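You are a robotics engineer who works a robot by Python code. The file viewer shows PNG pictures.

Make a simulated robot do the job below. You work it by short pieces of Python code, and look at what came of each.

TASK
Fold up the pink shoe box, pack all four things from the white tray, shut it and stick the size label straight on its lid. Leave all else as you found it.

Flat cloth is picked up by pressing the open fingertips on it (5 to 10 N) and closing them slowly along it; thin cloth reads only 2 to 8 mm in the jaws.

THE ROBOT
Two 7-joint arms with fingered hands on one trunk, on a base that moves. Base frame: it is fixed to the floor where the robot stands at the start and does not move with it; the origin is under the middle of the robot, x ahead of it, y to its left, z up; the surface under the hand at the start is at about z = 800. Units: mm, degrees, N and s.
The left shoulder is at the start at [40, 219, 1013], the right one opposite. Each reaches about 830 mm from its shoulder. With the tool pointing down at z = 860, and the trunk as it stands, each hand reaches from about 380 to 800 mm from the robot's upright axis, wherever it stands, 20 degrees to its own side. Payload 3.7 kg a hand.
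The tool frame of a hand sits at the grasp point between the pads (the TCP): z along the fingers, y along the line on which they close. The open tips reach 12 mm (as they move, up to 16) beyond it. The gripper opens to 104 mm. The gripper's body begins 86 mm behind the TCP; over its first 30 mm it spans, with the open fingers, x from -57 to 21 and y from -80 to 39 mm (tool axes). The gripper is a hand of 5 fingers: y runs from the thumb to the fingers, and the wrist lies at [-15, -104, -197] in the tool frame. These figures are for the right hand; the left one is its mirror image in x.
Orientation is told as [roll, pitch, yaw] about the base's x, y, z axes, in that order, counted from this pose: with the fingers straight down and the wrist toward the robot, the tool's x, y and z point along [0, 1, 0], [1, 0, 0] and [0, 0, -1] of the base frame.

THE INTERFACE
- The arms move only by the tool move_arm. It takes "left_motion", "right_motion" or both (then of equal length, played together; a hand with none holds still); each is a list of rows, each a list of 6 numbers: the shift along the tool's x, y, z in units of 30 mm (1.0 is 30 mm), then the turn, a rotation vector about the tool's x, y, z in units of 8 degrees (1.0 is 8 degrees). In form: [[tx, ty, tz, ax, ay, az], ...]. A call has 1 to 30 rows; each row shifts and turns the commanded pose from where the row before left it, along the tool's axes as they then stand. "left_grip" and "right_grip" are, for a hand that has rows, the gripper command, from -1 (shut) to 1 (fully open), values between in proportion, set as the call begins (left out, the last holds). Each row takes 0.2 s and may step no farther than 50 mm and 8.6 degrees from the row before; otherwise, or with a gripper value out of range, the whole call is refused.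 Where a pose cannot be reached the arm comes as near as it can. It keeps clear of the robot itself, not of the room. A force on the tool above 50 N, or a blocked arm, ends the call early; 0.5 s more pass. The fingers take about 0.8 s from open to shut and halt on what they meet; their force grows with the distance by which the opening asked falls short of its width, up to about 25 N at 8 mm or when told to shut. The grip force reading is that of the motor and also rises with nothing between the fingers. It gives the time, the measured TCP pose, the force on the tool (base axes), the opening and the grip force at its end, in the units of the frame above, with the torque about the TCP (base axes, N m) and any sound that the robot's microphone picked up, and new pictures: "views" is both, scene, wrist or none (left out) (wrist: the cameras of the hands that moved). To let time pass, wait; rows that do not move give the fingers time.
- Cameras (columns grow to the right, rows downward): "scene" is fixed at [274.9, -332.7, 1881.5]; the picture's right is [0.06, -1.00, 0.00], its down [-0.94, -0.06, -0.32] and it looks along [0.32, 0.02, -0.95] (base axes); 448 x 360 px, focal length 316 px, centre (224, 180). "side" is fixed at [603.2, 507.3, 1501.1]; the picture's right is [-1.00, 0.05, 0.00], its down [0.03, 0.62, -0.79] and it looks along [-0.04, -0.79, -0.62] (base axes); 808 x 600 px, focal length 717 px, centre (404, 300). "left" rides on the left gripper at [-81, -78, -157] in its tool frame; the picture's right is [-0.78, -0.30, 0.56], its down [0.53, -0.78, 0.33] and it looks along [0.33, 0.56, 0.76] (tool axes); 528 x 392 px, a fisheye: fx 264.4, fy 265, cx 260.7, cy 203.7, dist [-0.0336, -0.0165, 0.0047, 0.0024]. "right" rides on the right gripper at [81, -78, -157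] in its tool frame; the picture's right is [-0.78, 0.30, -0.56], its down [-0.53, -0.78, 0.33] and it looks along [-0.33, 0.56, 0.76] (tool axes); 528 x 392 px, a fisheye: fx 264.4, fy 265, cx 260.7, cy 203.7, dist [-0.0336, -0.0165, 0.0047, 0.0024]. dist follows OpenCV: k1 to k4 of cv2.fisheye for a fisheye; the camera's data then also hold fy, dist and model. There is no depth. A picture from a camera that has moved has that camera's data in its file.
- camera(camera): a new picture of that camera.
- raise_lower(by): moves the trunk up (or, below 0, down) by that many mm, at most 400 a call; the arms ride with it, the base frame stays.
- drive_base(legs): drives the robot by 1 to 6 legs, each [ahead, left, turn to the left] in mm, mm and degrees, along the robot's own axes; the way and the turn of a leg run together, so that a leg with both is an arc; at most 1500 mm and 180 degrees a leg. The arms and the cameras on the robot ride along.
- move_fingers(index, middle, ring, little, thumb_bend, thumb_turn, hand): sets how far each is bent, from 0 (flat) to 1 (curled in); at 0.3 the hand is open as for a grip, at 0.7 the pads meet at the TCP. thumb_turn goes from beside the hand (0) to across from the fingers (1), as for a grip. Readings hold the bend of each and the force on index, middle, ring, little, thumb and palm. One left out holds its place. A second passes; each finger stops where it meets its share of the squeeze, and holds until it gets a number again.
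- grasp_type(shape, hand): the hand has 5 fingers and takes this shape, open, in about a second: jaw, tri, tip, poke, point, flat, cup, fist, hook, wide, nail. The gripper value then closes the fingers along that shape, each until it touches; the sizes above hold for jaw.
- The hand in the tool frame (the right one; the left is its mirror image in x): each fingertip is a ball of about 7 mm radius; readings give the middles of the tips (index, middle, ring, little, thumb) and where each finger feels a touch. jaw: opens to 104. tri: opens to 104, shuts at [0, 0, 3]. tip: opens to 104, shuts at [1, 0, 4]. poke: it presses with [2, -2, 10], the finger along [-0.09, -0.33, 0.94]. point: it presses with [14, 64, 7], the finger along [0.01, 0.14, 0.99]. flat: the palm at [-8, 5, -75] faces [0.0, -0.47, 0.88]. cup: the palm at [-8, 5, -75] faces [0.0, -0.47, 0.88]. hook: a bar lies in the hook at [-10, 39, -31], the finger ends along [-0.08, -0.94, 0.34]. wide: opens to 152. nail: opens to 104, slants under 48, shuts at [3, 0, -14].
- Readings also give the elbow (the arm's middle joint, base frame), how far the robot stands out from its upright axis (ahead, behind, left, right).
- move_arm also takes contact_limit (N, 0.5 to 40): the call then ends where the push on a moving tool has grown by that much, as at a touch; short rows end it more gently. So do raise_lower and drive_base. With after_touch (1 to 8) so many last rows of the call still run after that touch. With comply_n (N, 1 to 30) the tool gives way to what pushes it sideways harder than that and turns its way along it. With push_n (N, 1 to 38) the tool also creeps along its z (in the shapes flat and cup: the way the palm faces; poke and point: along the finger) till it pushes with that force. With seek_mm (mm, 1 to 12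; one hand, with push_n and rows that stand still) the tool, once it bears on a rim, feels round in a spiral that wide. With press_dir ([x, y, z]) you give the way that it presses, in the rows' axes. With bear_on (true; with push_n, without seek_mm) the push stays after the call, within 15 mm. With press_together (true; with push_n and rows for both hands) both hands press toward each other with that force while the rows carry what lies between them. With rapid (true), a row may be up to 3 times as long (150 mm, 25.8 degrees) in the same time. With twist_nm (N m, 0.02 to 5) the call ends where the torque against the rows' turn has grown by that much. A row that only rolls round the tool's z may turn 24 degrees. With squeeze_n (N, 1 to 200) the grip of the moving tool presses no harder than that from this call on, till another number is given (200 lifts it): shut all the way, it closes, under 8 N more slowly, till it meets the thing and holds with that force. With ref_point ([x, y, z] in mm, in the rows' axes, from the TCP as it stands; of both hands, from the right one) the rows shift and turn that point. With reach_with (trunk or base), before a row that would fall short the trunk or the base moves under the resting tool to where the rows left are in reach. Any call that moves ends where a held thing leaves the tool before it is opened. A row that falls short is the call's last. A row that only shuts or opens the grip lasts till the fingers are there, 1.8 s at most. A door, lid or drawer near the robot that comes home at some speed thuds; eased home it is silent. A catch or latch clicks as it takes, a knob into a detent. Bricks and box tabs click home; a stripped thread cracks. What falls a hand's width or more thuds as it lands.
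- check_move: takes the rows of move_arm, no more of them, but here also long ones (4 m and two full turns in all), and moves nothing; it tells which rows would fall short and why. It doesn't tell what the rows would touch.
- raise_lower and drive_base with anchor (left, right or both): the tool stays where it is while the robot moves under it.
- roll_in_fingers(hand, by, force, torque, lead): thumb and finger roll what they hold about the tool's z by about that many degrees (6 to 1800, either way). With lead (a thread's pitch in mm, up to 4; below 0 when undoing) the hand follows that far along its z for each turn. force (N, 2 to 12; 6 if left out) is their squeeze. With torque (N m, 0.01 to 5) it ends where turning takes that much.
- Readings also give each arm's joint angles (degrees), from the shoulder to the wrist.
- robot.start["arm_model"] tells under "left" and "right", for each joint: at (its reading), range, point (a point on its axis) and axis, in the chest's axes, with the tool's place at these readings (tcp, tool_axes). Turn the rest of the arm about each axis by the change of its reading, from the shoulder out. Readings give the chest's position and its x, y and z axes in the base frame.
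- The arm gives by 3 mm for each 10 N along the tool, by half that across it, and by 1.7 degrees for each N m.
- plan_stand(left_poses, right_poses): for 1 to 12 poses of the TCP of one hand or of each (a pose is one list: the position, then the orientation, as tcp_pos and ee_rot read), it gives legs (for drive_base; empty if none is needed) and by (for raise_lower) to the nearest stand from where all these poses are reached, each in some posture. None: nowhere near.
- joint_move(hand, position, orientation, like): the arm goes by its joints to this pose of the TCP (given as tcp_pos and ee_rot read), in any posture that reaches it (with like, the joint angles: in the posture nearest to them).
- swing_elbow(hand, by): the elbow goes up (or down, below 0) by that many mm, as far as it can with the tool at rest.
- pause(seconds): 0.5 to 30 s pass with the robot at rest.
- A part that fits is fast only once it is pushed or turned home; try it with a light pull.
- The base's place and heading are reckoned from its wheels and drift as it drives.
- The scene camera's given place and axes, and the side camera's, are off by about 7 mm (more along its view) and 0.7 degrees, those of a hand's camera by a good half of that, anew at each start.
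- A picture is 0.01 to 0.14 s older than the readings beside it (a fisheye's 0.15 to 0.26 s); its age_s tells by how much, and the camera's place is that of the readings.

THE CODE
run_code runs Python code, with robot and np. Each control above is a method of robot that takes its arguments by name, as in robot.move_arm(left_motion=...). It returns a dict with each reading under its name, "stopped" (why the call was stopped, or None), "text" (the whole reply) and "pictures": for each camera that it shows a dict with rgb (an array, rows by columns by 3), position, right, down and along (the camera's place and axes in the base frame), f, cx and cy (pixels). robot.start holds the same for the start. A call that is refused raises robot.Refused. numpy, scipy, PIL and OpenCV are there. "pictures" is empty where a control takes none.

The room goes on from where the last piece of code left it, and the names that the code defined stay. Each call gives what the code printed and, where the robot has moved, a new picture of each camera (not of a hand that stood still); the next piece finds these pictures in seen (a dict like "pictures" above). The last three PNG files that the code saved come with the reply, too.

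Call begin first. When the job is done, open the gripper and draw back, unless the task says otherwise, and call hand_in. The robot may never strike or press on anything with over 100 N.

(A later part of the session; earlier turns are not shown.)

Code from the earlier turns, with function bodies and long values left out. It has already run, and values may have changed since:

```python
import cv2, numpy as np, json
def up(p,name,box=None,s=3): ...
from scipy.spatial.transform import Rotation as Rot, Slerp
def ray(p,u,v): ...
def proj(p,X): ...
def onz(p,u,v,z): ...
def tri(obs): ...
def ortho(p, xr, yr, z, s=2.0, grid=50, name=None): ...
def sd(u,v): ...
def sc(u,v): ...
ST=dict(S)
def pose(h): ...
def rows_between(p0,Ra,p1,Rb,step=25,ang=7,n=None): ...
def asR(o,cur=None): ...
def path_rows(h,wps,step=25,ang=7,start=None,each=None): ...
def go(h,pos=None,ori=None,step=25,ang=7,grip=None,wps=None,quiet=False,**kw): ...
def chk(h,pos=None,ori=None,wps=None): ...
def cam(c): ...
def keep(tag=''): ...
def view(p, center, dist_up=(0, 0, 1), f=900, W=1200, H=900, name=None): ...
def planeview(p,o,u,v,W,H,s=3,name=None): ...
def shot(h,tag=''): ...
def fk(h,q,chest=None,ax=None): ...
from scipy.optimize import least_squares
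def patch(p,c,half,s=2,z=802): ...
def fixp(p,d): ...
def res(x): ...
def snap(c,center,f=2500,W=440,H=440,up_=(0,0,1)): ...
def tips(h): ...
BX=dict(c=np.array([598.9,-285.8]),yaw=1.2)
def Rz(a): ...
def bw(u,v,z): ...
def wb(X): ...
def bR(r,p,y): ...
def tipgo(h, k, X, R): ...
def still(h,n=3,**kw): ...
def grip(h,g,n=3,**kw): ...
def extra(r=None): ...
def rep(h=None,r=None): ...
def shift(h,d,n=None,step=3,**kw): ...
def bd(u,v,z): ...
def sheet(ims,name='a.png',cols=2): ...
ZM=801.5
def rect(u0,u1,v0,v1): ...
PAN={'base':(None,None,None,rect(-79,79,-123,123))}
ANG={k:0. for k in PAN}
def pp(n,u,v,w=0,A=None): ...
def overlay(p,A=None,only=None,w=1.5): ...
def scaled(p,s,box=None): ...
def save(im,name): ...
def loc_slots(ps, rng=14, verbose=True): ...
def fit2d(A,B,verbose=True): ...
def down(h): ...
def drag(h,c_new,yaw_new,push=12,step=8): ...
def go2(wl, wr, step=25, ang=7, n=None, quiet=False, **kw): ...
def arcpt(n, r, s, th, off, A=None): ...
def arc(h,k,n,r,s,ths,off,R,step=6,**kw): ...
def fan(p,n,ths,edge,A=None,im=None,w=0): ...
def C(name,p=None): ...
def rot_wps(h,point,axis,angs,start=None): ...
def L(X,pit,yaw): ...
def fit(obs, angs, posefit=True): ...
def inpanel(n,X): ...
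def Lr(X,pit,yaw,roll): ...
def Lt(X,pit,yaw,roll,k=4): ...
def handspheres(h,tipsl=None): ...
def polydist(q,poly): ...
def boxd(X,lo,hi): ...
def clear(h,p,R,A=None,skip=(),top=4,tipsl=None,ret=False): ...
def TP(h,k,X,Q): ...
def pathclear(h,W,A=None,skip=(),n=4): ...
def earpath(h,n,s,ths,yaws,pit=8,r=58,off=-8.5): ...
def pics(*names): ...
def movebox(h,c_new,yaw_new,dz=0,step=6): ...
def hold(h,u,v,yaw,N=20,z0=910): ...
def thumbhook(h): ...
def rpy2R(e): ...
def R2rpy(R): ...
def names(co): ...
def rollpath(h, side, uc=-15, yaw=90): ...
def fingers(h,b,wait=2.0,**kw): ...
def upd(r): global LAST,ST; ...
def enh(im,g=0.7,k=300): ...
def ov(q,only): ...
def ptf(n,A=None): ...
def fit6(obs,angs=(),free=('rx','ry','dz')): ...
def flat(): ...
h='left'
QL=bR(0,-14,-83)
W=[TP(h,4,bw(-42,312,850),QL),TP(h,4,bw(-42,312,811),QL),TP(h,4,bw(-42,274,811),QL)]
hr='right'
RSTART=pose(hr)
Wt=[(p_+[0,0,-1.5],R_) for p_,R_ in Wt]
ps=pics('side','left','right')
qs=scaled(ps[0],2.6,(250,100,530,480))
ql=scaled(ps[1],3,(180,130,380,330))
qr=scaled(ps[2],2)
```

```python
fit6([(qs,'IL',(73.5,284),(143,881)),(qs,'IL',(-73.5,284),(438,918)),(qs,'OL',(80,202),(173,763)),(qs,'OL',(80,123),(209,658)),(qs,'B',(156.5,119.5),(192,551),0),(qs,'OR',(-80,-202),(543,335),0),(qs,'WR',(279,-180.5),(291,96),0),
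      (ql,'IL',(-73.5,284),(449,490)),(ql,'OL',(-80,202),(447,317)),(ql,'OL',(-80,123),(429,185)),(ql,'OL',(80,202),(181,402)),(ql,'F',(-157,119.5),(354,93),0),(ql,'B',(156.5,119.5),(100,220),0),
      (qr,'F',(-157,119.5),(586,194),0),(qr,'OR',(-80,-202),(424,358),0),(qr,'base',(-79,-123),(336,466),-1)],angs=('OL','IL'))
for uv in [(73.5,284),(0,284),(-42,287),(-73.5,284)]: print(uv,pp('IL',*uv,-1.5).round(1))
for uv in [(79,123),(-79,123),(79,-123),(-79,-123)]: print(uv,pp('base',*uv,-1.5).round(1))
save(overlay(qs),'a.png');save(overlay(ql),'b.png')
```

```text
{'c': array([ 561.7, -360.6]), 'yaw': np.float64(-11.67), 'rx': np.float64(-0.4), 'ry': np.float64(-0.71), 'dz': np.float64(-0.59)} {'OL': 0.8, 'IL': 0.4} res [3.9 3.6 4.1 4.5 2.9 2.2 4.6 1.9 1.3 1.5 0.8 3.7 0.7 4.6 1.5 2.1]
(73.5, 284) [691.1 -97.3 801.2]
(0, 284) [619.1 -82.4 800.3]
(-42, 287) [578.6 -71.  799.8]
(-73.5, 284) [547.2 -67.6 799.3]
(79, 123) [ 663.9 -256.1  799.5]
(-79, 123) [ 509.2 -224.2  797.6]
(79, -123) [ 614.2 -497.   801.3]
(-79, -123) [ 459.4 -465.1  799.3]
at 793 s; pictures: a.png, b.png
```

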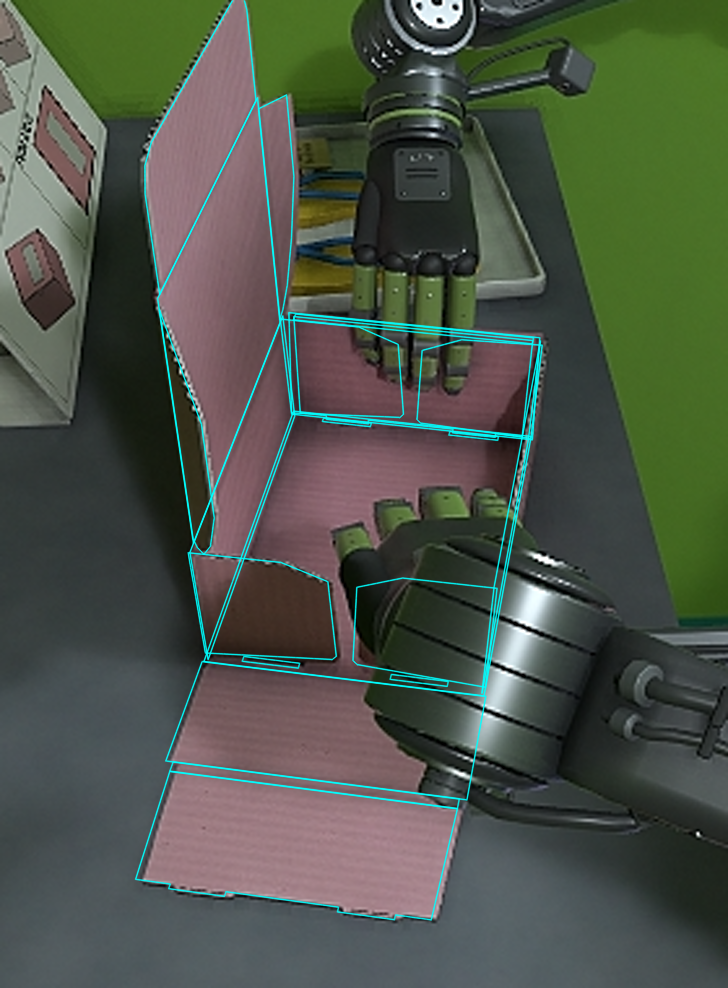

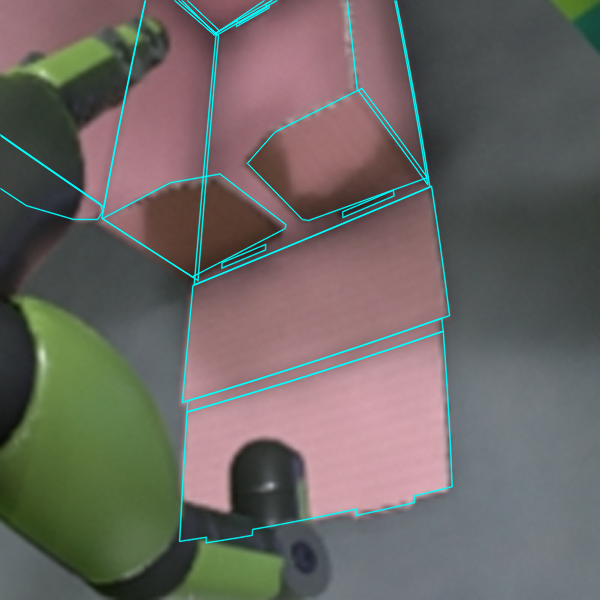

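```python
flat();ANG.update(OL=0,IL=0)
hr='right'
go('left',pose('left')[0]+[0,0,20],pose('left')[1],quiet=True)
go(hr,wps=[RSTART],step=3,ang=2)
BX['c']=BX['c']+[0,10]
movebox(hr,(535,-345),0.0,dz=1.5,step=5)
shift(hr,[0,0,-1.5],n=1)
grip(hr,-0.2,n=5,squeeze_n=12);rep(hr)
shift(hr,[0,0,90],step=12);rep(hr)
ps=pics('side','left','right')
loc_slots([ps[0],ps[1]],rng=22)
qs=scaled(ps[0],2.6,(250,100,530,480))
save(overlay(qs),'a.png');save(overlay(scaled(ps[2],2)),'c.png')
```

```text
R p [524.6, -465.5, 853.0] r [0.5, -0.1, 90.0] F [0.5, -1.1, -1.1] op 1.6 ff [13.2, 2.7, 2.0, 0.5, 18.5, 0.1] [[7.4, 5.0, 5.1], [-11.1, 3.2, 3.8], [-26.1, 1.4, -1.8], [-41.4, -0.7, -13.4], [0.1, -6.0, 3.3]] | t 795.1  
R p [521.4, -463.7, 854.7] r [0.3, 0.1, 101.5] F [0.0, -0.4, -1.0] op 2.7 ff [13.0, 2.5, 1.7, 0.7, 17.8, 0.0] [[7.9, 5.6, 4.8], [-9.6, 2.7, 3.5], [-27.1, 1.0, -0.8], [-42.2, -1.1, -13.0], [-1.3, -6.1, 3.4]] | t 797.0  
R p [521.9, -464.8, 852.2] r [0.3, 0.1, 101.8] F [0.2, -0.2, 0.0] op 40.0 ff [0.0, 0.1, 0.0, 0.0, 0.0, 0.0]  | t 799.6  
R p [519.4, -461.8, 942.8] r [0.3, 0.1, 101.8] F [-0.9, 0.4, 0.3] op 40.0 ff [0.1, 0.1, 0.1, 0.0, 0.0, 0.0]  | t 801.7  
too few []
at 802 s; pictures: scene, right, left, side, a.png, c.png
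```

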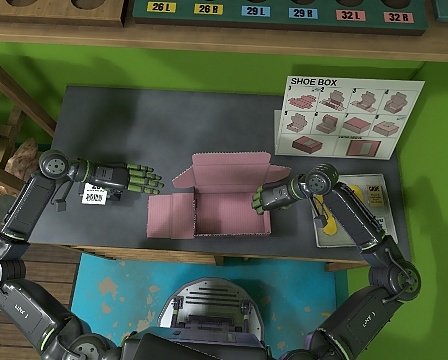

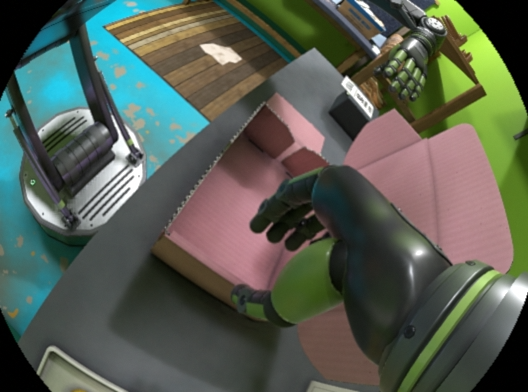

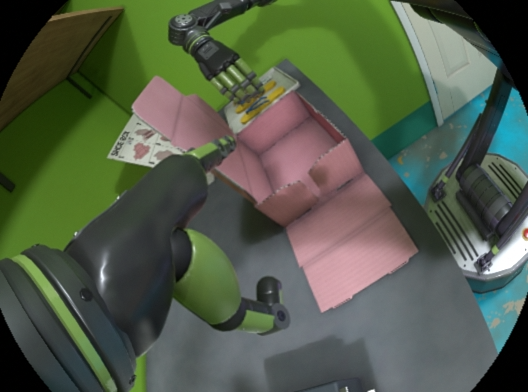

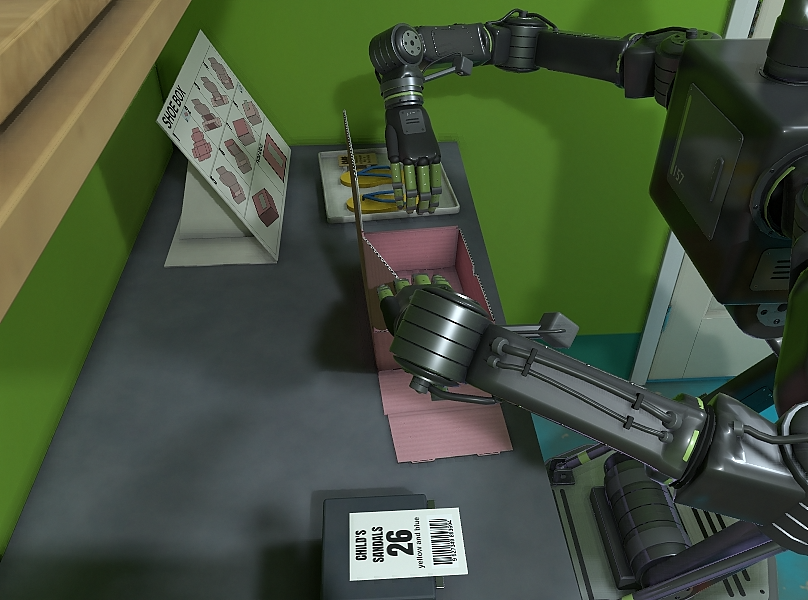

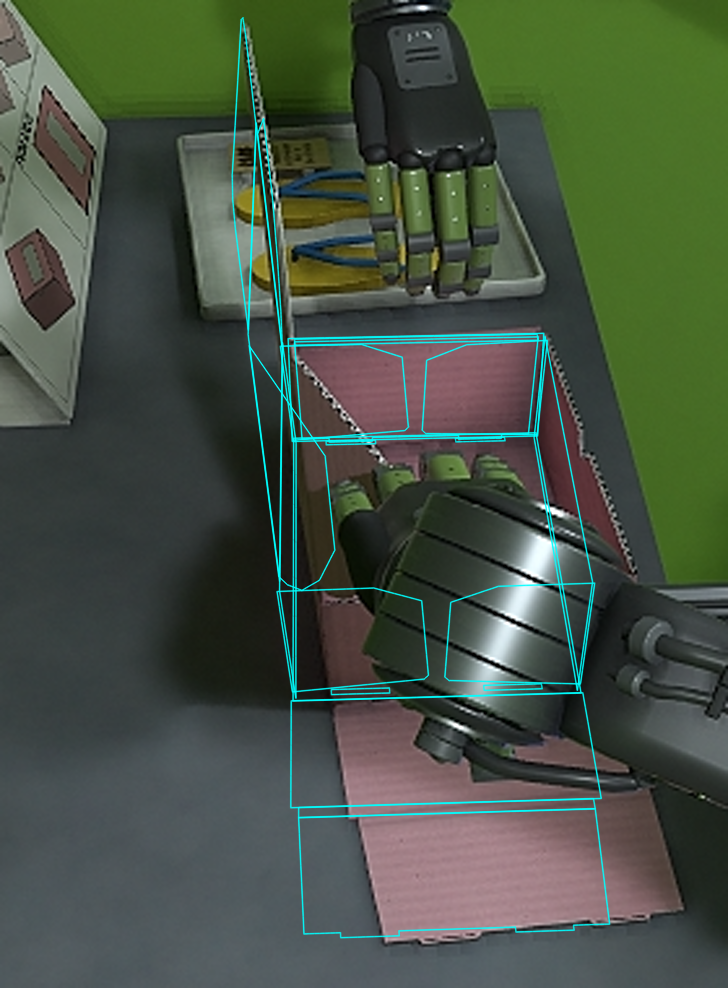

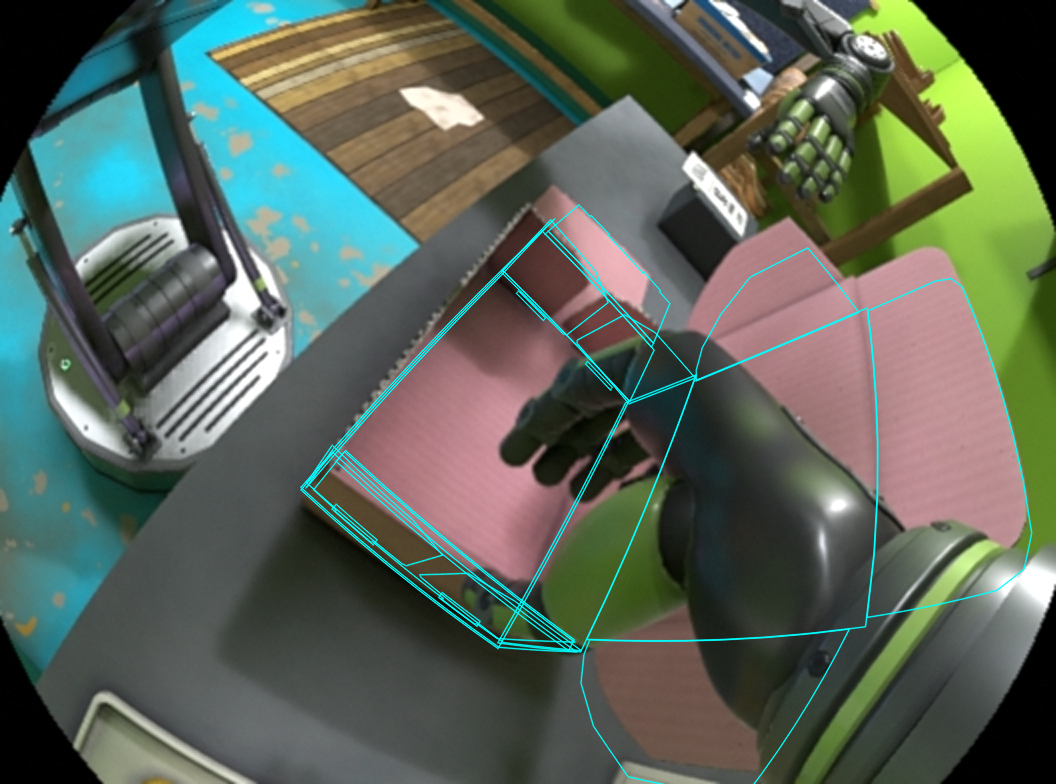

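```python
qr=scaled(ps[2],2);ql=scaled(ps[1],2)
fit([(qs,'IL',(73.5,284),(384,941),1.5),(qs,'IL',(-73.5,284),(684,910),1.5),(qs,'OL',(80,202),(349,816),1.5),(qs,'OR',(-80,-202),(541,329),0),(ql,'IL',(73.5,284),(643,623),1.5),(ql,'IL',(-73.5,284),(835,503),1.5),(qr,'F',(-157,119.5),(531,205),0)],[])
save(overlay(qs),'a.png');save(overlay(qr),'c.png');save(overlay(ql),'b.png')
hr='right'
QR=bR(0,-8,8)
Xp=pp('F',-126,20,3)
W=[(Xp+[0,0,110],QR),(Xp,QR)]
pathclear(hr,W,n=3);chk(hr,wps=W+rot_wps(hr,bw(80.5,0,800),bd(0,1,0),[14],start=W[-1]))
```

```text
box [ 524.4 -343.8] 5.18 {} res [1.9 1.5 0.8 1.4 0.7 3.3 3.9]
   th/IR:56 th/SR:56 th/OR:59
   th/F:59 f0/F:75 f1/F:81
   th/F:67 f0/F:76 f1/F:76
--
   th/F:33 f0/F:44 f1/F:45
   th/F:14 f0/F:24 f1/F:25
   th/F:16 f0/F:22 f1/F:23
--
every row is in reach
right fingertips at the last pose, as now bent (base frame): [[488.0, -320.0, 878.0], [492.0, -336.0, 877.0], [496.0, -352.0, 881.0], [503.0, -367.0, 892.0], [435.0, -338.0, 885.0]]
at 802 s; pictures: scene, side, a.png, c.png, b.png
```

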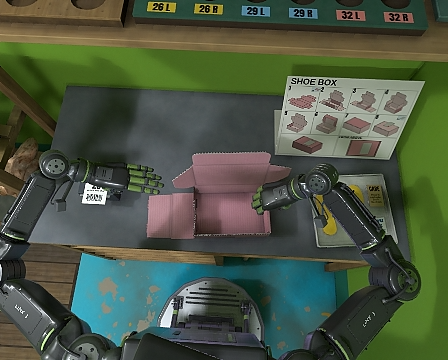

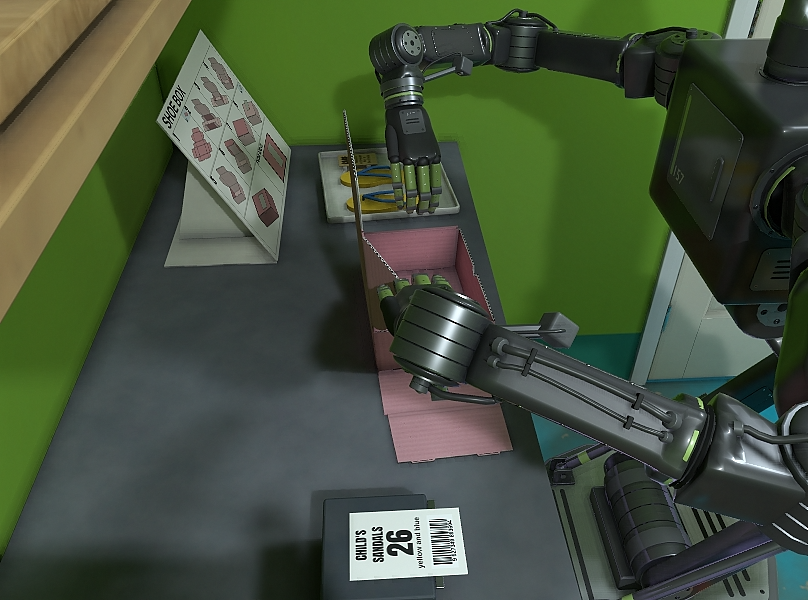

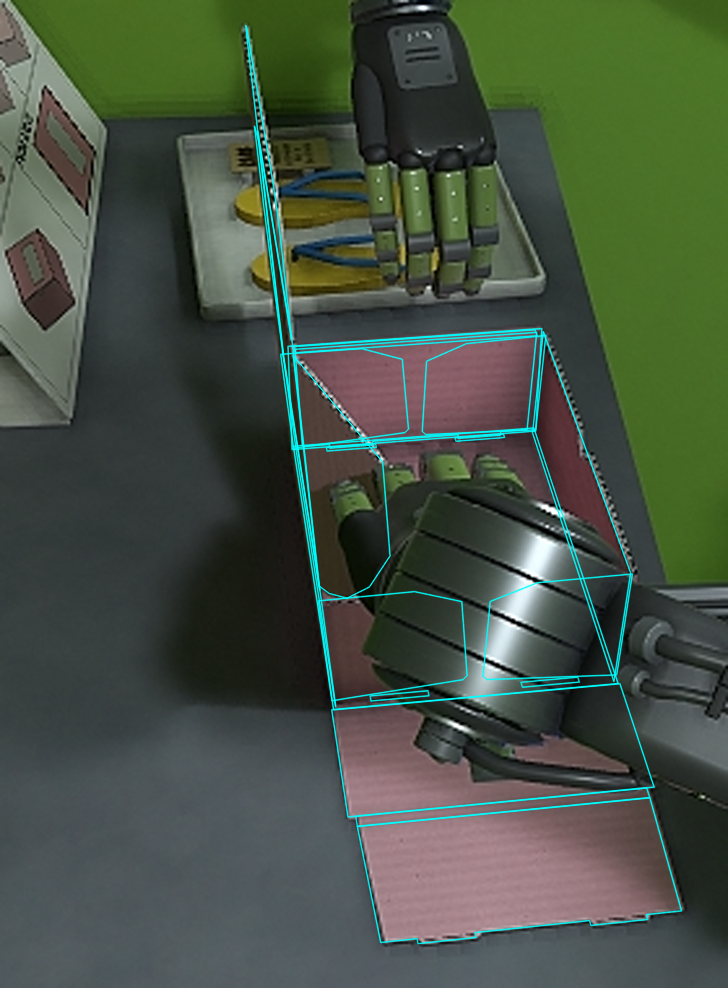

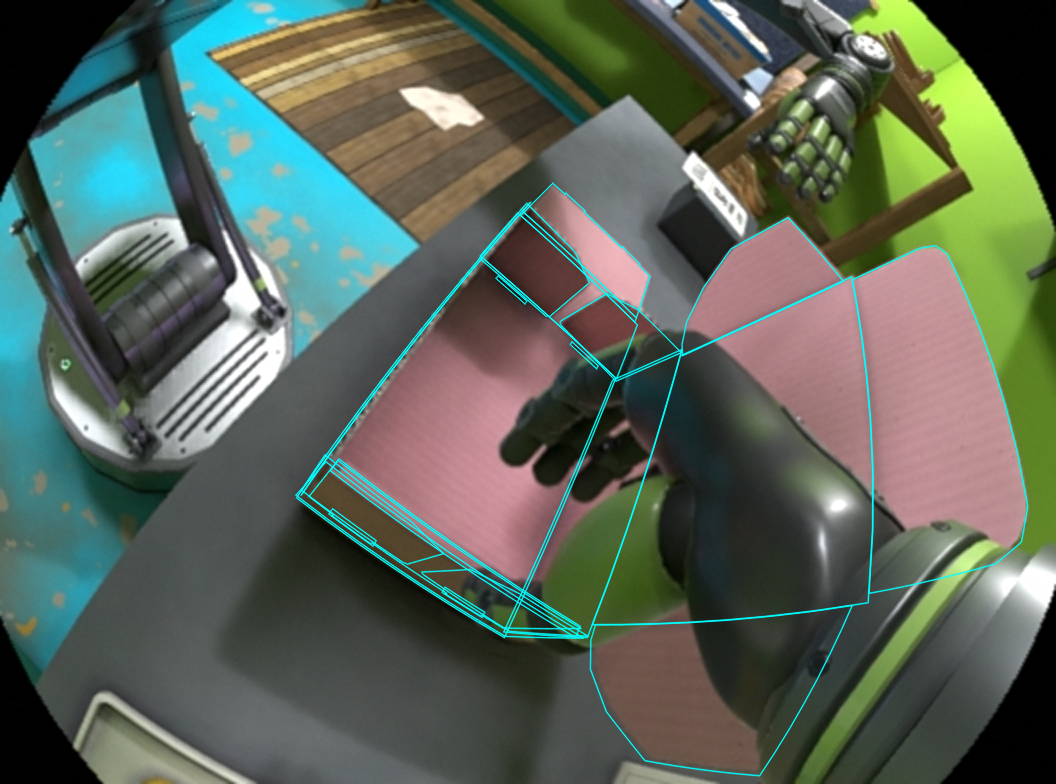

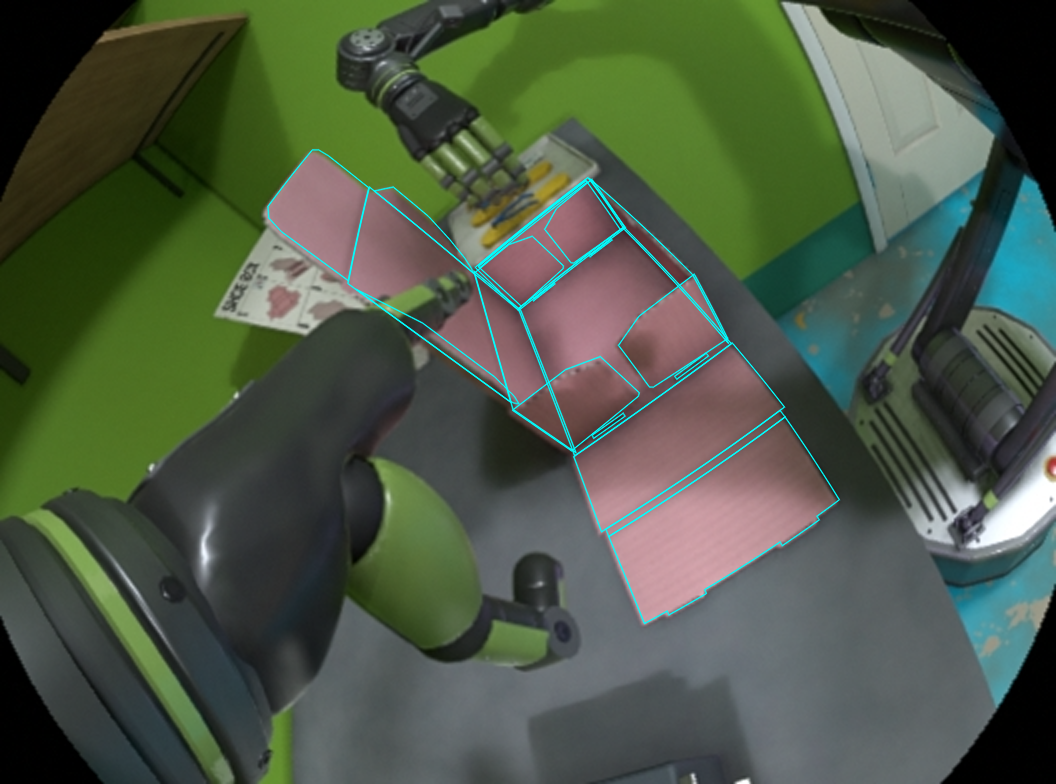

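```python
hr='right'
go(hr,wps=W[:1],step=18);go(hr,wps=W[1:],step=10)
grip(hr,-1,n=8,squeeze_n=12);rep(hr)
movebox(hr,(543,-345),2.0,dz=1.5,step=5)
RSTART=pose(hr)
Wt=rot_wps(hr,bw(80.5,0,800),bd(0,1,0),[3.5,7,10.5,14])
go(hr,wps=Wt,step=4,ang=2)
ps=pics('side','left','right')
qs=scaled(ps[0],2.6,(250,100,530,480));ql=scaled(ps[1],3,(200,100,440,330));qr=scaled(ps[2],2)
save(qs['rgb'],'a.png');save(ql['rgb'],'b.png')
```

```text
R p [446.2, -334.1, 958.7] r [0.1, -8.5, 13.4] F [0.2, 0.1, -0.4] op 40.0 ff [0.0, 0.1, 0.0, 0.0, 0.0, 0.1]  | t 805.3  
R p [444.8, -330.1, 847.9] r [-0.1, -7.7, 12.8] F [-0.2, -0.3, -0.8] op 40.0 ff [0.0, 0.0, 0.0, 0.0, 0.1, 0.0]  | t 808.7  
R p [444.8, -330.1, 847.8] r [-0.1, -7.7, 12.8] F [-0.6, 0.2, 0.2] op 0.0 ff [8.1, 0.9, 2.3, 0.0, 11.1, 0.0] [[8.7, 0.5, 3.5], [-10.4, -0.9, 2.1], [-26.5, -2.7, 1.0], None, [-0.4, -2.6, 3.4]] | t 811.7  
R p [463.3, -327.2, 848.9] r [-0.1, -7.3, 9.8] F [0.4, -0.4, -0.7] op 0.0 ff [7.7, 0.8, 2.5, 0.0, 11.1, 0.1] [[8.0, -0.1, 4.6], [-9.8, -3.0, 1.6], [-27.4, -2.5, 0.7], None, [0.2, -3.6, 3.4]] | t 813.1  
R p [481.5, -326.7, 886.9] r [1.5, 6.0, 9.8] F [-0.4, -0.6, 0.0] op 0.0 ff [7.8, 0.8, 2.3, 0.1, 10.8, 0.1] [[7.7, -0.4, 4.2], [-10.2, -1.5, 1.8], [-26.0, -2.7, 0.2], None, [0.4, -4.5, 3.2]] | t 815.9
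at 816 s; pictures: scene, right, side, a.png, b.png
```

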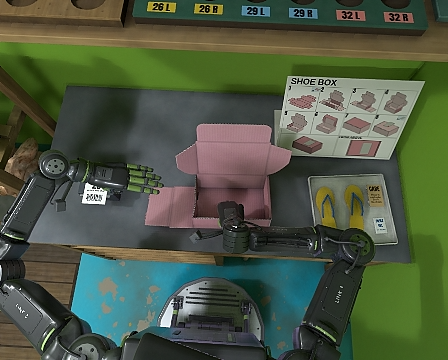

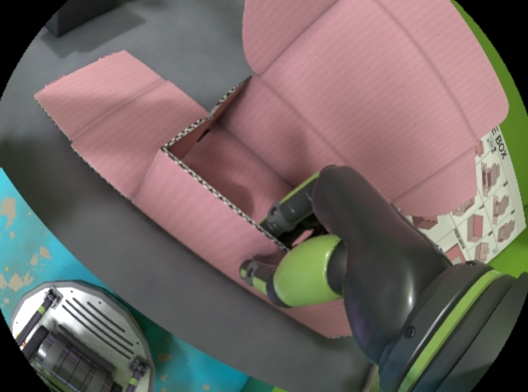

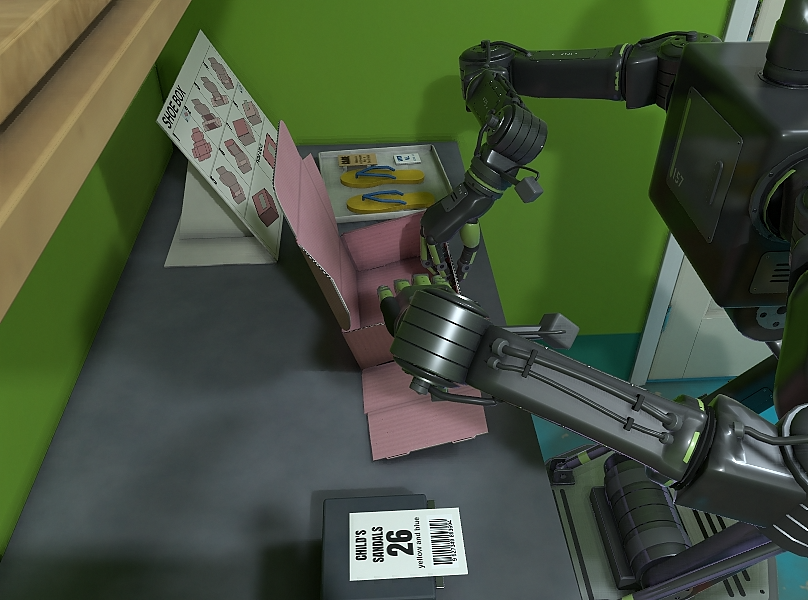

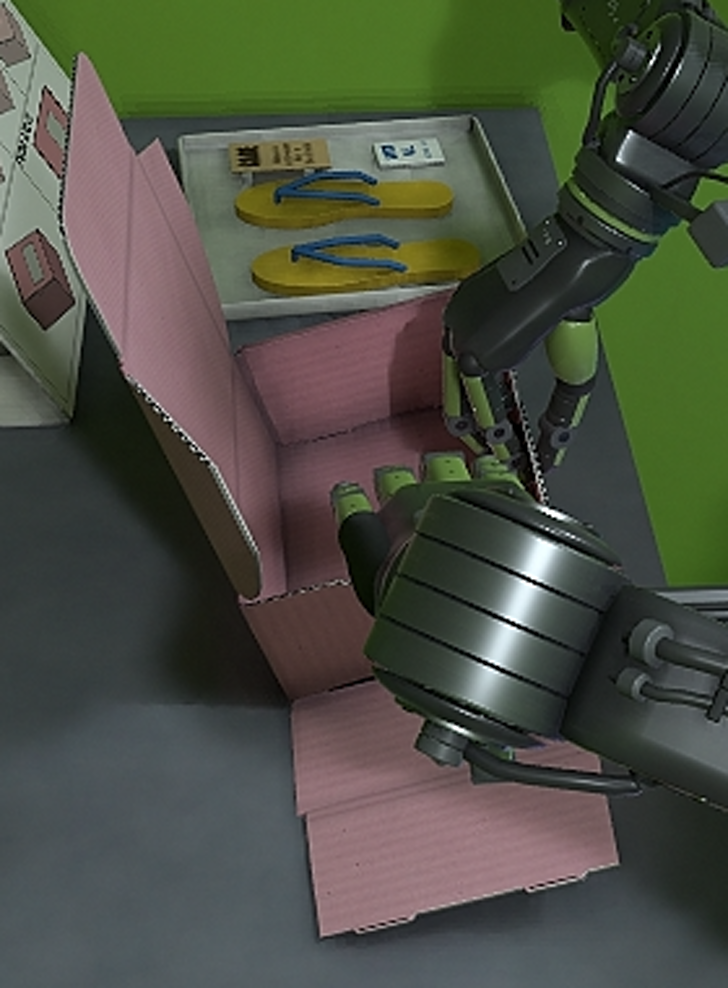

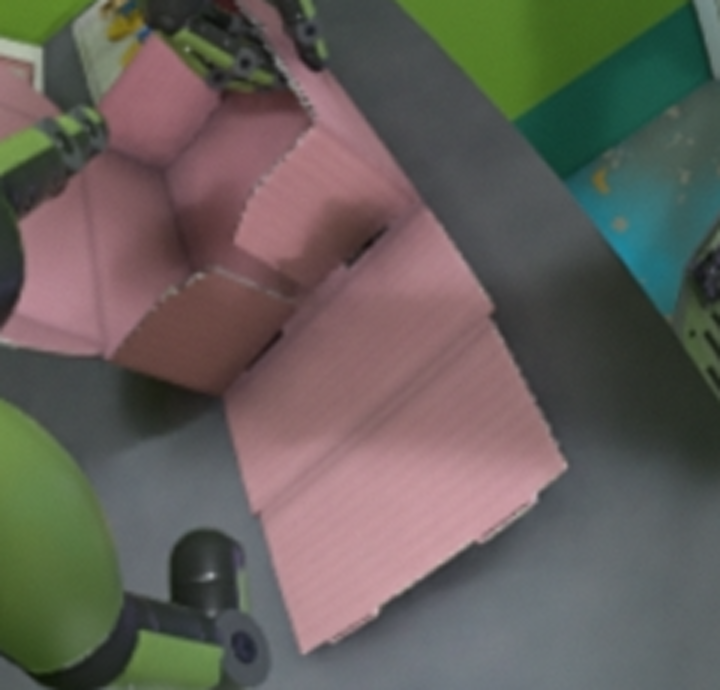

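```python
BX.update(ry=14,dz=19,rx=0)
fit6([(qs,'IL',(73.5,284),(320,937)),(qs,'IL',(-73.5,284),(619,862)),(qs,'OL',(80,202),(298,816)),(qs,'OL',(80,123),(291,700)),(qs,'B',(156.5,119.5),(241,601),0),(qs,'OR',(80,-202),(238,349),0),
      (ql,'IL',(-73.5,284),(567,464)),(ql,'IL',(73.5,284),(304,652)),(ql,'OL',(-80,202),(494,308)),(ql,'OL',(-80,123),(424,206)),(ql,'OL',(80,202),(252,513)),(ql,'F',(-157,119.5),(316,122),0),(ql,'B',(156.5,119.5),(108,358),0),
      (qr,'F',(-157,119.5),(324,298),0),(qr,'IL',(-73.5,284),(69,192)),(qr,'IL',(73.5,284),(249,100))],angs=('OL',))
for uv in [(73.5,284),(0,284),(-42,287),(-73.5,284)]: print(uv,pp('IL',*uv,-1.5).round(1))
save(overlay(qs),'a.png');save(overlay(ql),'b.png')
h='left';print(ST['left_fingertips'],ST['left_bend'])
QL=bR(0,-14,-85)
def under(v,z): 
    X=pp('IL',-42,v,0);X[2]=z;return TP(h,4,X,QL)
W=[under(312,870),under(308,811),under(272,811)]
for w in W: print(w[0].round(),clear(h,*w,top=7))
chk(h,wps=W)
```

```text
{'c': array([ 543.7, -344.8]), 'yaw': np.float64(2.57), 'rx': np.float64(0.42), 'ry': np.float64(14.95), 'dz': np.float64(19.15)} {'OL': -0.1} res [2.1 1.6 2.  3.7 2.4 0.7 1.3 1.2 0.9 3.  2.2 3.3 0.7 1.7 2.4 0.7]
(73.5, 284) [602.  -57.9 802.1]
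(0, 284) [531.1 -61.  821. ]
(-42, 287) [490.4 -59.9 831.9]
(-73.5, 284) [460.2 -64.2 840. ]
[[-10.6, 94.4, -21.1], [10.9, 98.5, -12.5], [32.0, 91.6, -18.2], [51.7, 72.8, -32.4], [-0.9, -30.0, -15.1]] [0.01, 0.05, 0.05, 0.05, 0.4, 1.0]
[495. -67. 863.] th/IL:34 th/disp:52 f1/OL:60 f1/FeL:62 f1/SL:62 f0/OL:62 th/table:62
[495. -71. 804.] th/table:3 f1/OL:4 f0/OL:5 f0/SL:10 f1/SL:11 f2/OL:12 f2/SL:14
[ 497. -107.  804.] th/IL:3 th/table:3 f1/OL:4 f0/OL:5 f2/OL:13 f1/base:19 f1/FeL:22
every row is in reach
left fingertips at the last pose, as now bent (base frame): [[499.0, -196.0, 846.0], [522.0, -200.0, 840.0], [542.0, -189.0, 843.0], [558.0, -164.0, 853.0], [493.0, -76.0, 811.0]]
at 816 s; pictures: scene, side, a.png, b.png
```

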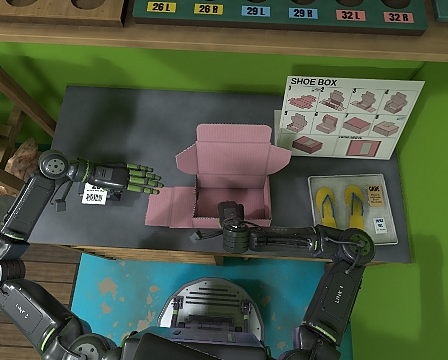

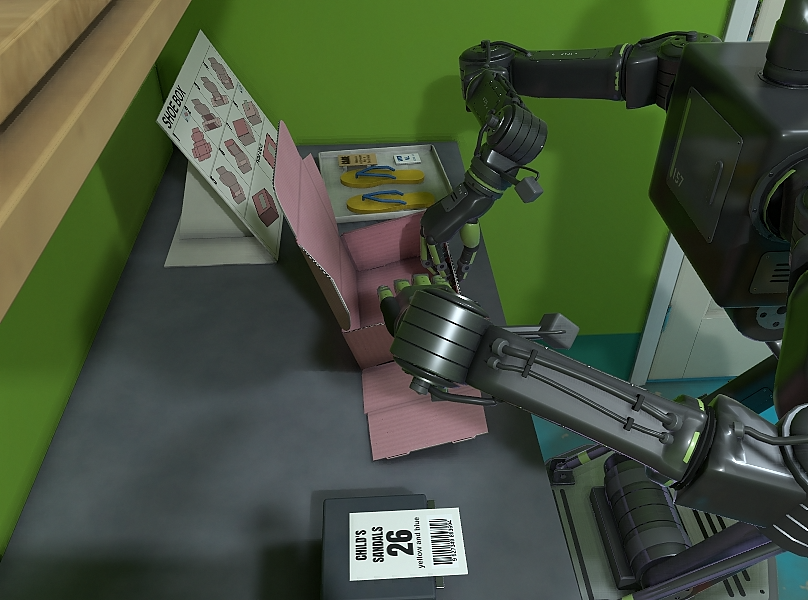

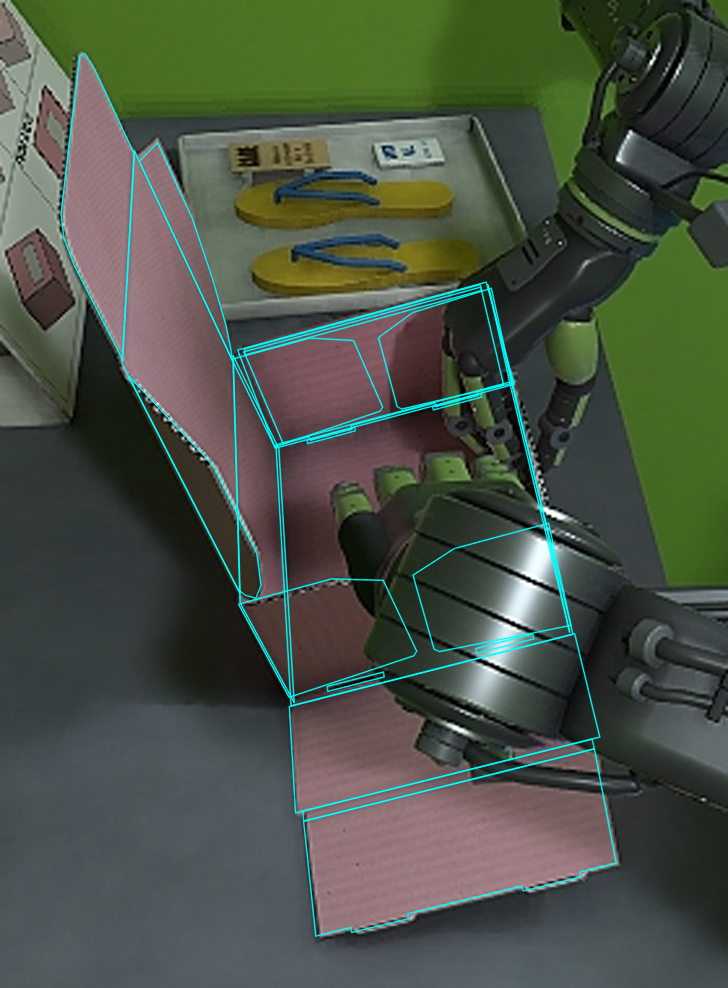

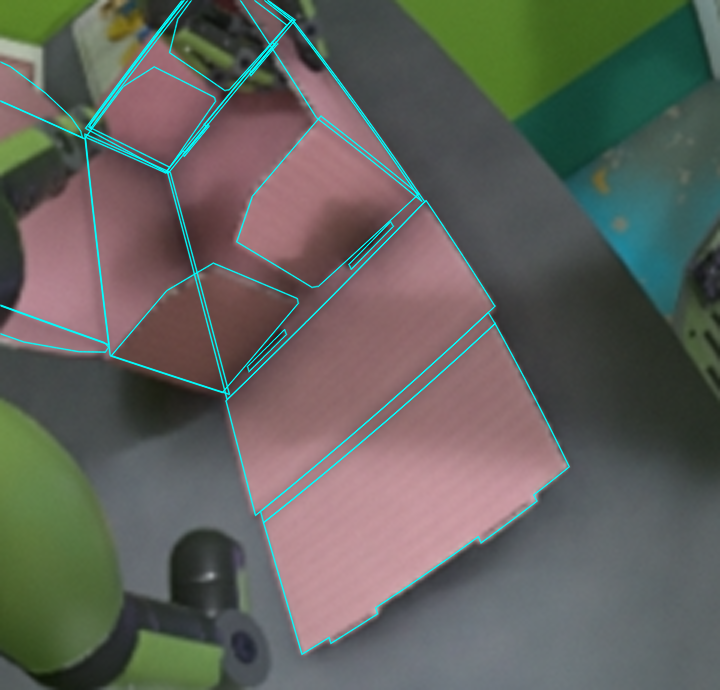

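```python
h='left';hr='right'
QL=bR(0,-17,-85)
def under(v,z): 
    X=pp('IL',-48,v,0);X[2]=z;return TP(h,4,X,QL)
W=[under(312,880),under(308,814),under(272,814)]
cl=[clear(h,*w,top=9) for w in W];print(*cl,sep='\n')
go(h,wps=W[:1],step=15);go(h,wps=W[1:2],step=6,contact_limit=4);go(h,wps=W[2:],step=5,contact_limit=4)
go(hr,wps=Wt[-2::-1]+[(RSTART[0]+[0,0,-1.5],RSTART[1])],step=4,ang=2)
grip(hr,0.1,n=6);rep()
shift(hr,[0,0,85],step=12);rep(hr)
flat();ANG['OL']=7
ps=pics('side','left','right')
loc_slots([ps[0],ps[2]],rng=14)
qs=scaled(ps[0],2.6,(250,100,530,480));qr=scaled(ps[2],2);ql=scaled(ps[1],2)
save(overlay(qr),'a.png');save(overlay(ql),'b.png')
```

```text
th/IL:41 th/disp:57 f1/FeL:64 f0/FeL:67 f0/F:68 f1/F:70 th/table:72 f1/OL:75 flange/disp:76
th/table:6 f1/OL:11 f0/OL:12 flange/disp:14 f0/SL:15 f1/SL:17 f0/IL:19 th/IL:20 f2/OL:20
th/IL:3 th/table:6 f1/OL:11 f0/OL:12 f2/OL:20 f1/FeL:23 f1/base:25 f0/FeL:27 f0/base:29
L p [489.7, -70.2, 874.0] r [-0.1, -16.7, -82.2] F [-0.4, 0.7, -0.3] op 109.7 ff [0.1, 0.0, 0.0, 0.0, 0.0, 0.0]  | t 819.1  
L p [492.2, -70.9, 808.4] r [0.2, -16.9, -82.7] F [-0.5, -0.4, -0.6] op 109.7 ff [0.1, 0.1, 0.0, 0.0, 0.0, 0.0]  | t 822.3  
L p [489.2, -109.3, 808.4] r [0.2, -16.9, -82.7] F [0.6, 1.3, 0.3] op 109.9 ff [0.1, 0.0, 0.1, 0.0, 0.7, 0.1] [None, None, None, None, [3.4, -39.1, -38.2]] | t 824.4  
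R p [463.6, -327.5, 848.0] r [0.1, -6.8, 9.5] F [0.4, -0.2, 1.3] op 0.0 ff [8.9, 0.5, 2.0, 0.1, 11.1, 0.1] [[6.8, -0.7, 3.9], [-9.9, -2.9, 1.2], [-27.0, -4.1, 0.5], None, [-0.9, -5.4, 4.2]] | t 827.1  
L p [489.2, -109.3, 808.1] r [0.2, -16.9, -82.7] F [-0.8, 0.6, 0.3] op 109.9 ff [0.0, 0.0, 0.0, 0.0, 0.5, 0.0] [None, None, None, None, [-1.2, -27.0, -21.2]] | R p [463.4, -327.5, 847.8] r [0.0, -6.8, 9.6] F [-0.3, 0.1, 0.0] op 57.4 ff [0.0, 0.0, 0.1, 0.1, 0.0, 0.0]  | t 829.8  
R p [460.9, -326.2, 933.5] r [-0.1, -7.2, 9.7] F [0.9, 0.4, 0.2] op 57.4 ff [0.1, 0.0, 0.0, 0.1, 0.0, 0.0]  | t 831.7  
too few []
at 832 s; pictures: scene, right, left, side, a.png, b.png
```

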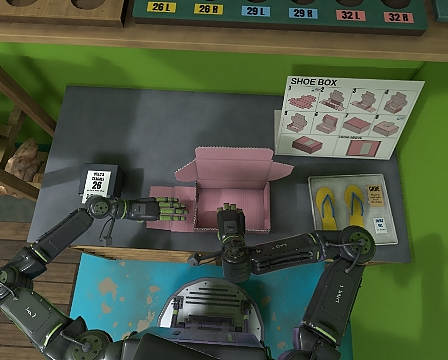

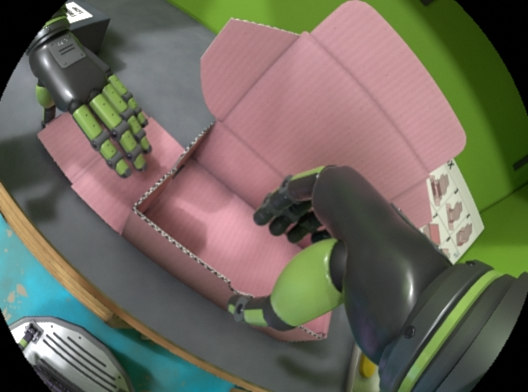

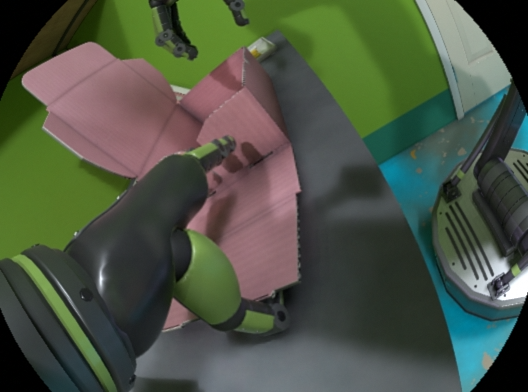

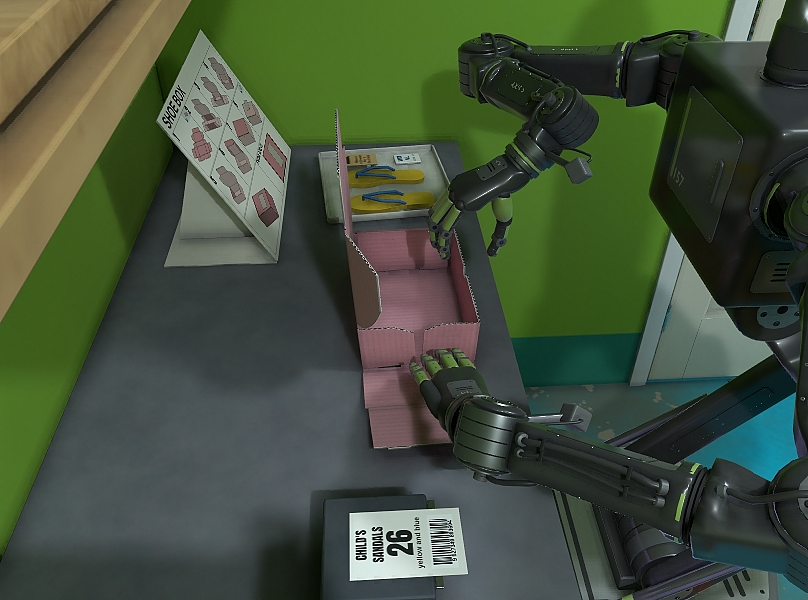

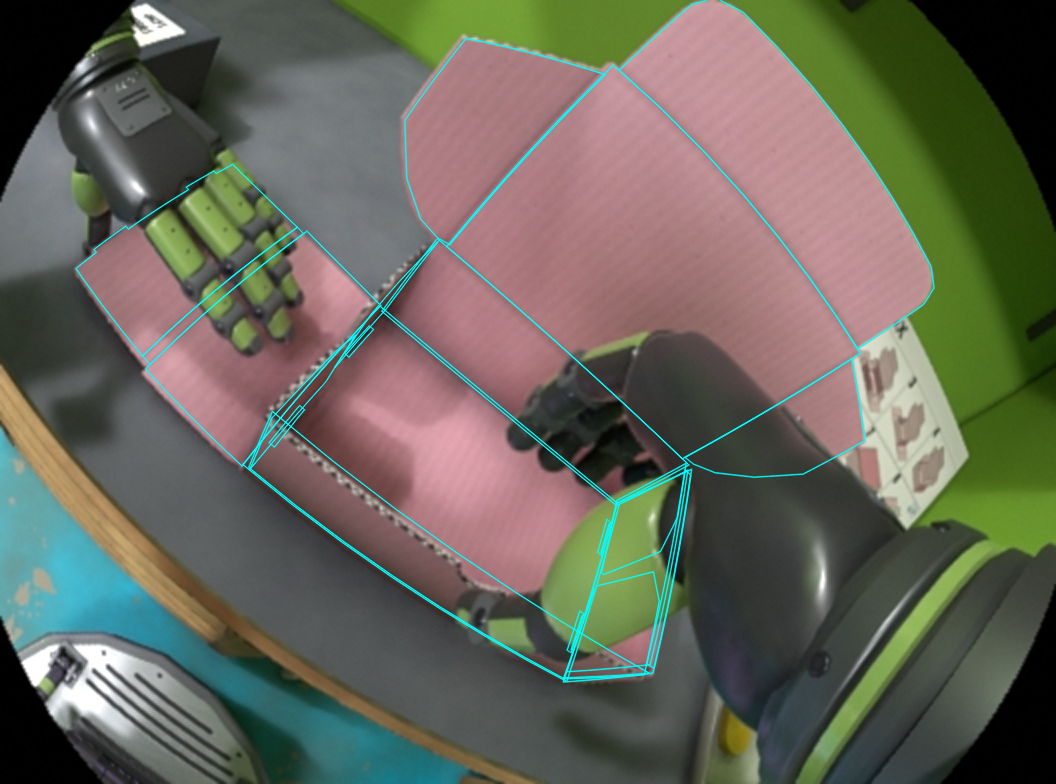

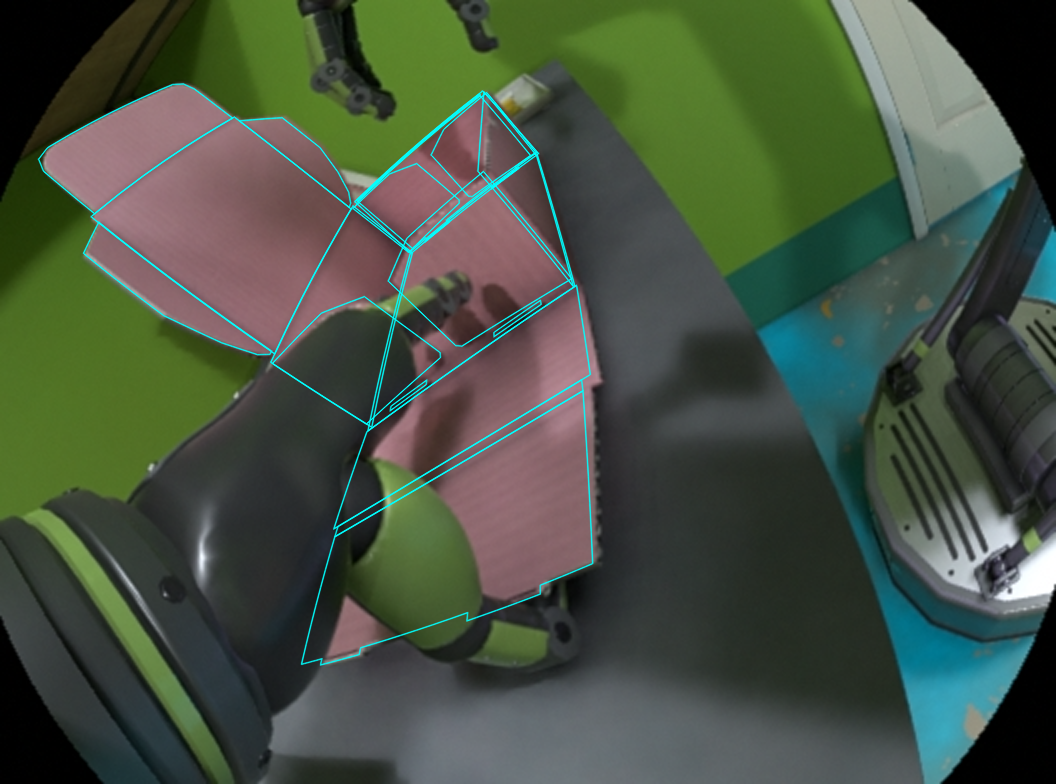

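```python
h='left';hr='right'
ANG['F']=87
hold(hr,-3,-40,35,z0=935)
Af=dict(ANG,SL=0,IL=0)
ths=[12,22,32,42,52,62,69];pits=[-18,-21,-24,-26,-26,-26,-26]
W=[TP(h,4,arcpt('OL',150,-48,th,-9.5,Af),bR(0,pt,-85)) for th,pt in zip(ths,pits)]
for w,th in zip(W,ths): print(th,clear(h,*w,A=dict(Af,OL=th),top=5))
chk(h,wps=W)
for w in W:
    r=go(h,wps=[w],step=6,quiet=True);print(ST['left_force'],ST['left_finger forces'],r.get('left_touch'))
    if r['stopped'] or np.linalg.norm(ST['left_force'])>6: break
ANG.update(OL=63,SL=6,IL=6)
ps=pics('side','left','right')
qs=scaled(ps[0],2.6,(250,100,530,480));qr=scaled(ps[2],2);ql=scaled(ps[1],2)
save(overlay(qr),'a.png');save(overlay(ql),'b.png')
```

```text
f0/table:3 f1/table:3 th/table:3 f2/table:7 f2/B:17 f3/B:19
R p [545.0, -386.0, 815.5] r [0.3, 0.0, 37.6] F [-1.8, -0.6, 0.4] op 57.8 ff [0.2, 0.3, 0.0, 0.1, 0.0, 0.0] [None, [-7.2, 34.3, 11.5], None, None, None] | t 838.1 STOP stopped in row 7 (right hand): the force on the tool changed by as much as was asked; the  
R p [544.4, -382.9, 814.0] r [-0.2, -0.4, 37.7] F [-1.3, -1.7, 19.5] op 56.8 ff [1.9, 6.9, 0.1, 0.0, 10.5, 0.0] [[9.8, 38.1, 12.0], [-7.7, 34.7, 11.2], None, None, [4.1, -42.1, 11.3]] | t 840.0  
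12 th/IL:-3 th/table:15 f1/FeL:24 f0/FeL:27 f2/FeL:34
22 th/IL:-0 f1/FeL:25 f0/FeL:31 f2/FeL:39 th/table:41
32 th/IL:-0 f3/WL:38 f1/FeL:43 palm/IL:47 f0/FeL:50
42 th/IL:0 f3/WL:37 palm/IL:45 f0/IL:53 f2/IL:53
52 th/IL:0 f3/WL:41 palm/IL:44 f0/IL:52 f2/IL:52
62 th/IL:0 palm/IL:44 f3/WL:46 f0/IL:51 palm/WL:51
69 th/IL:-0 palm/IL:44 palm/WL:49 f3/WL:50 f0/IL:50
every row is in reach
left fingertips at the last pose, as now bent (base frame): [[492.0, -271.0, 997.0], [515.0, -276.0, 992.0], [535.0, -265.0, 994.0], [551.0, -239.0, 999.0], [488.0, -161.0, 937.0]]
[-0.5, 0.1, -0.6] [0.0, 0.0, 0.0, 0.0, 0.4, 0.1] [None, None, None, None, [-1.1, -26.5, -21.1]]
[1.0, -0.1, -0.9] [0.0, 0.0, 0.1, 0.0, 0.8, 0.0] [None, None, None, None, [-1.2, -24.9, -19.0]]
[-0.6, 0.7, -0.7] [0.1, 0.0, 0.0, 0.0, 1.0, 0.0] [None, None, None, None, [-2.4, -25.3, -17.8]]
[-0.3, 0.7, -1.6] [0.0, 0.1, 0.0, 0.0, 1.0, 0.0] [None, None, None, None, [-1.7, -23.7, -15.9]]
[0.4, 1.1, -1.1] [0.0, 0.1, 0.1, 0.1, 0.9, 0.1] [None, None, None, None, [-1.6, -24.4, -15.1]]
[0.2, 1.2, -0.9] [0.0, 0.0, 0.1, 0.0, 0.8, 0.1] [None, None, None, None, [-1.7, -23.7, -14.5]]
[-1.0, 0.7, 0.2] [0.0, 0.0, 0.0, 0.1, 0.8, 0.0] [None, None, None, None, [-2.5, -24.2, -13.2]]
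at 851 s; pictures: scene, right, left, side, a.png, b.png
```

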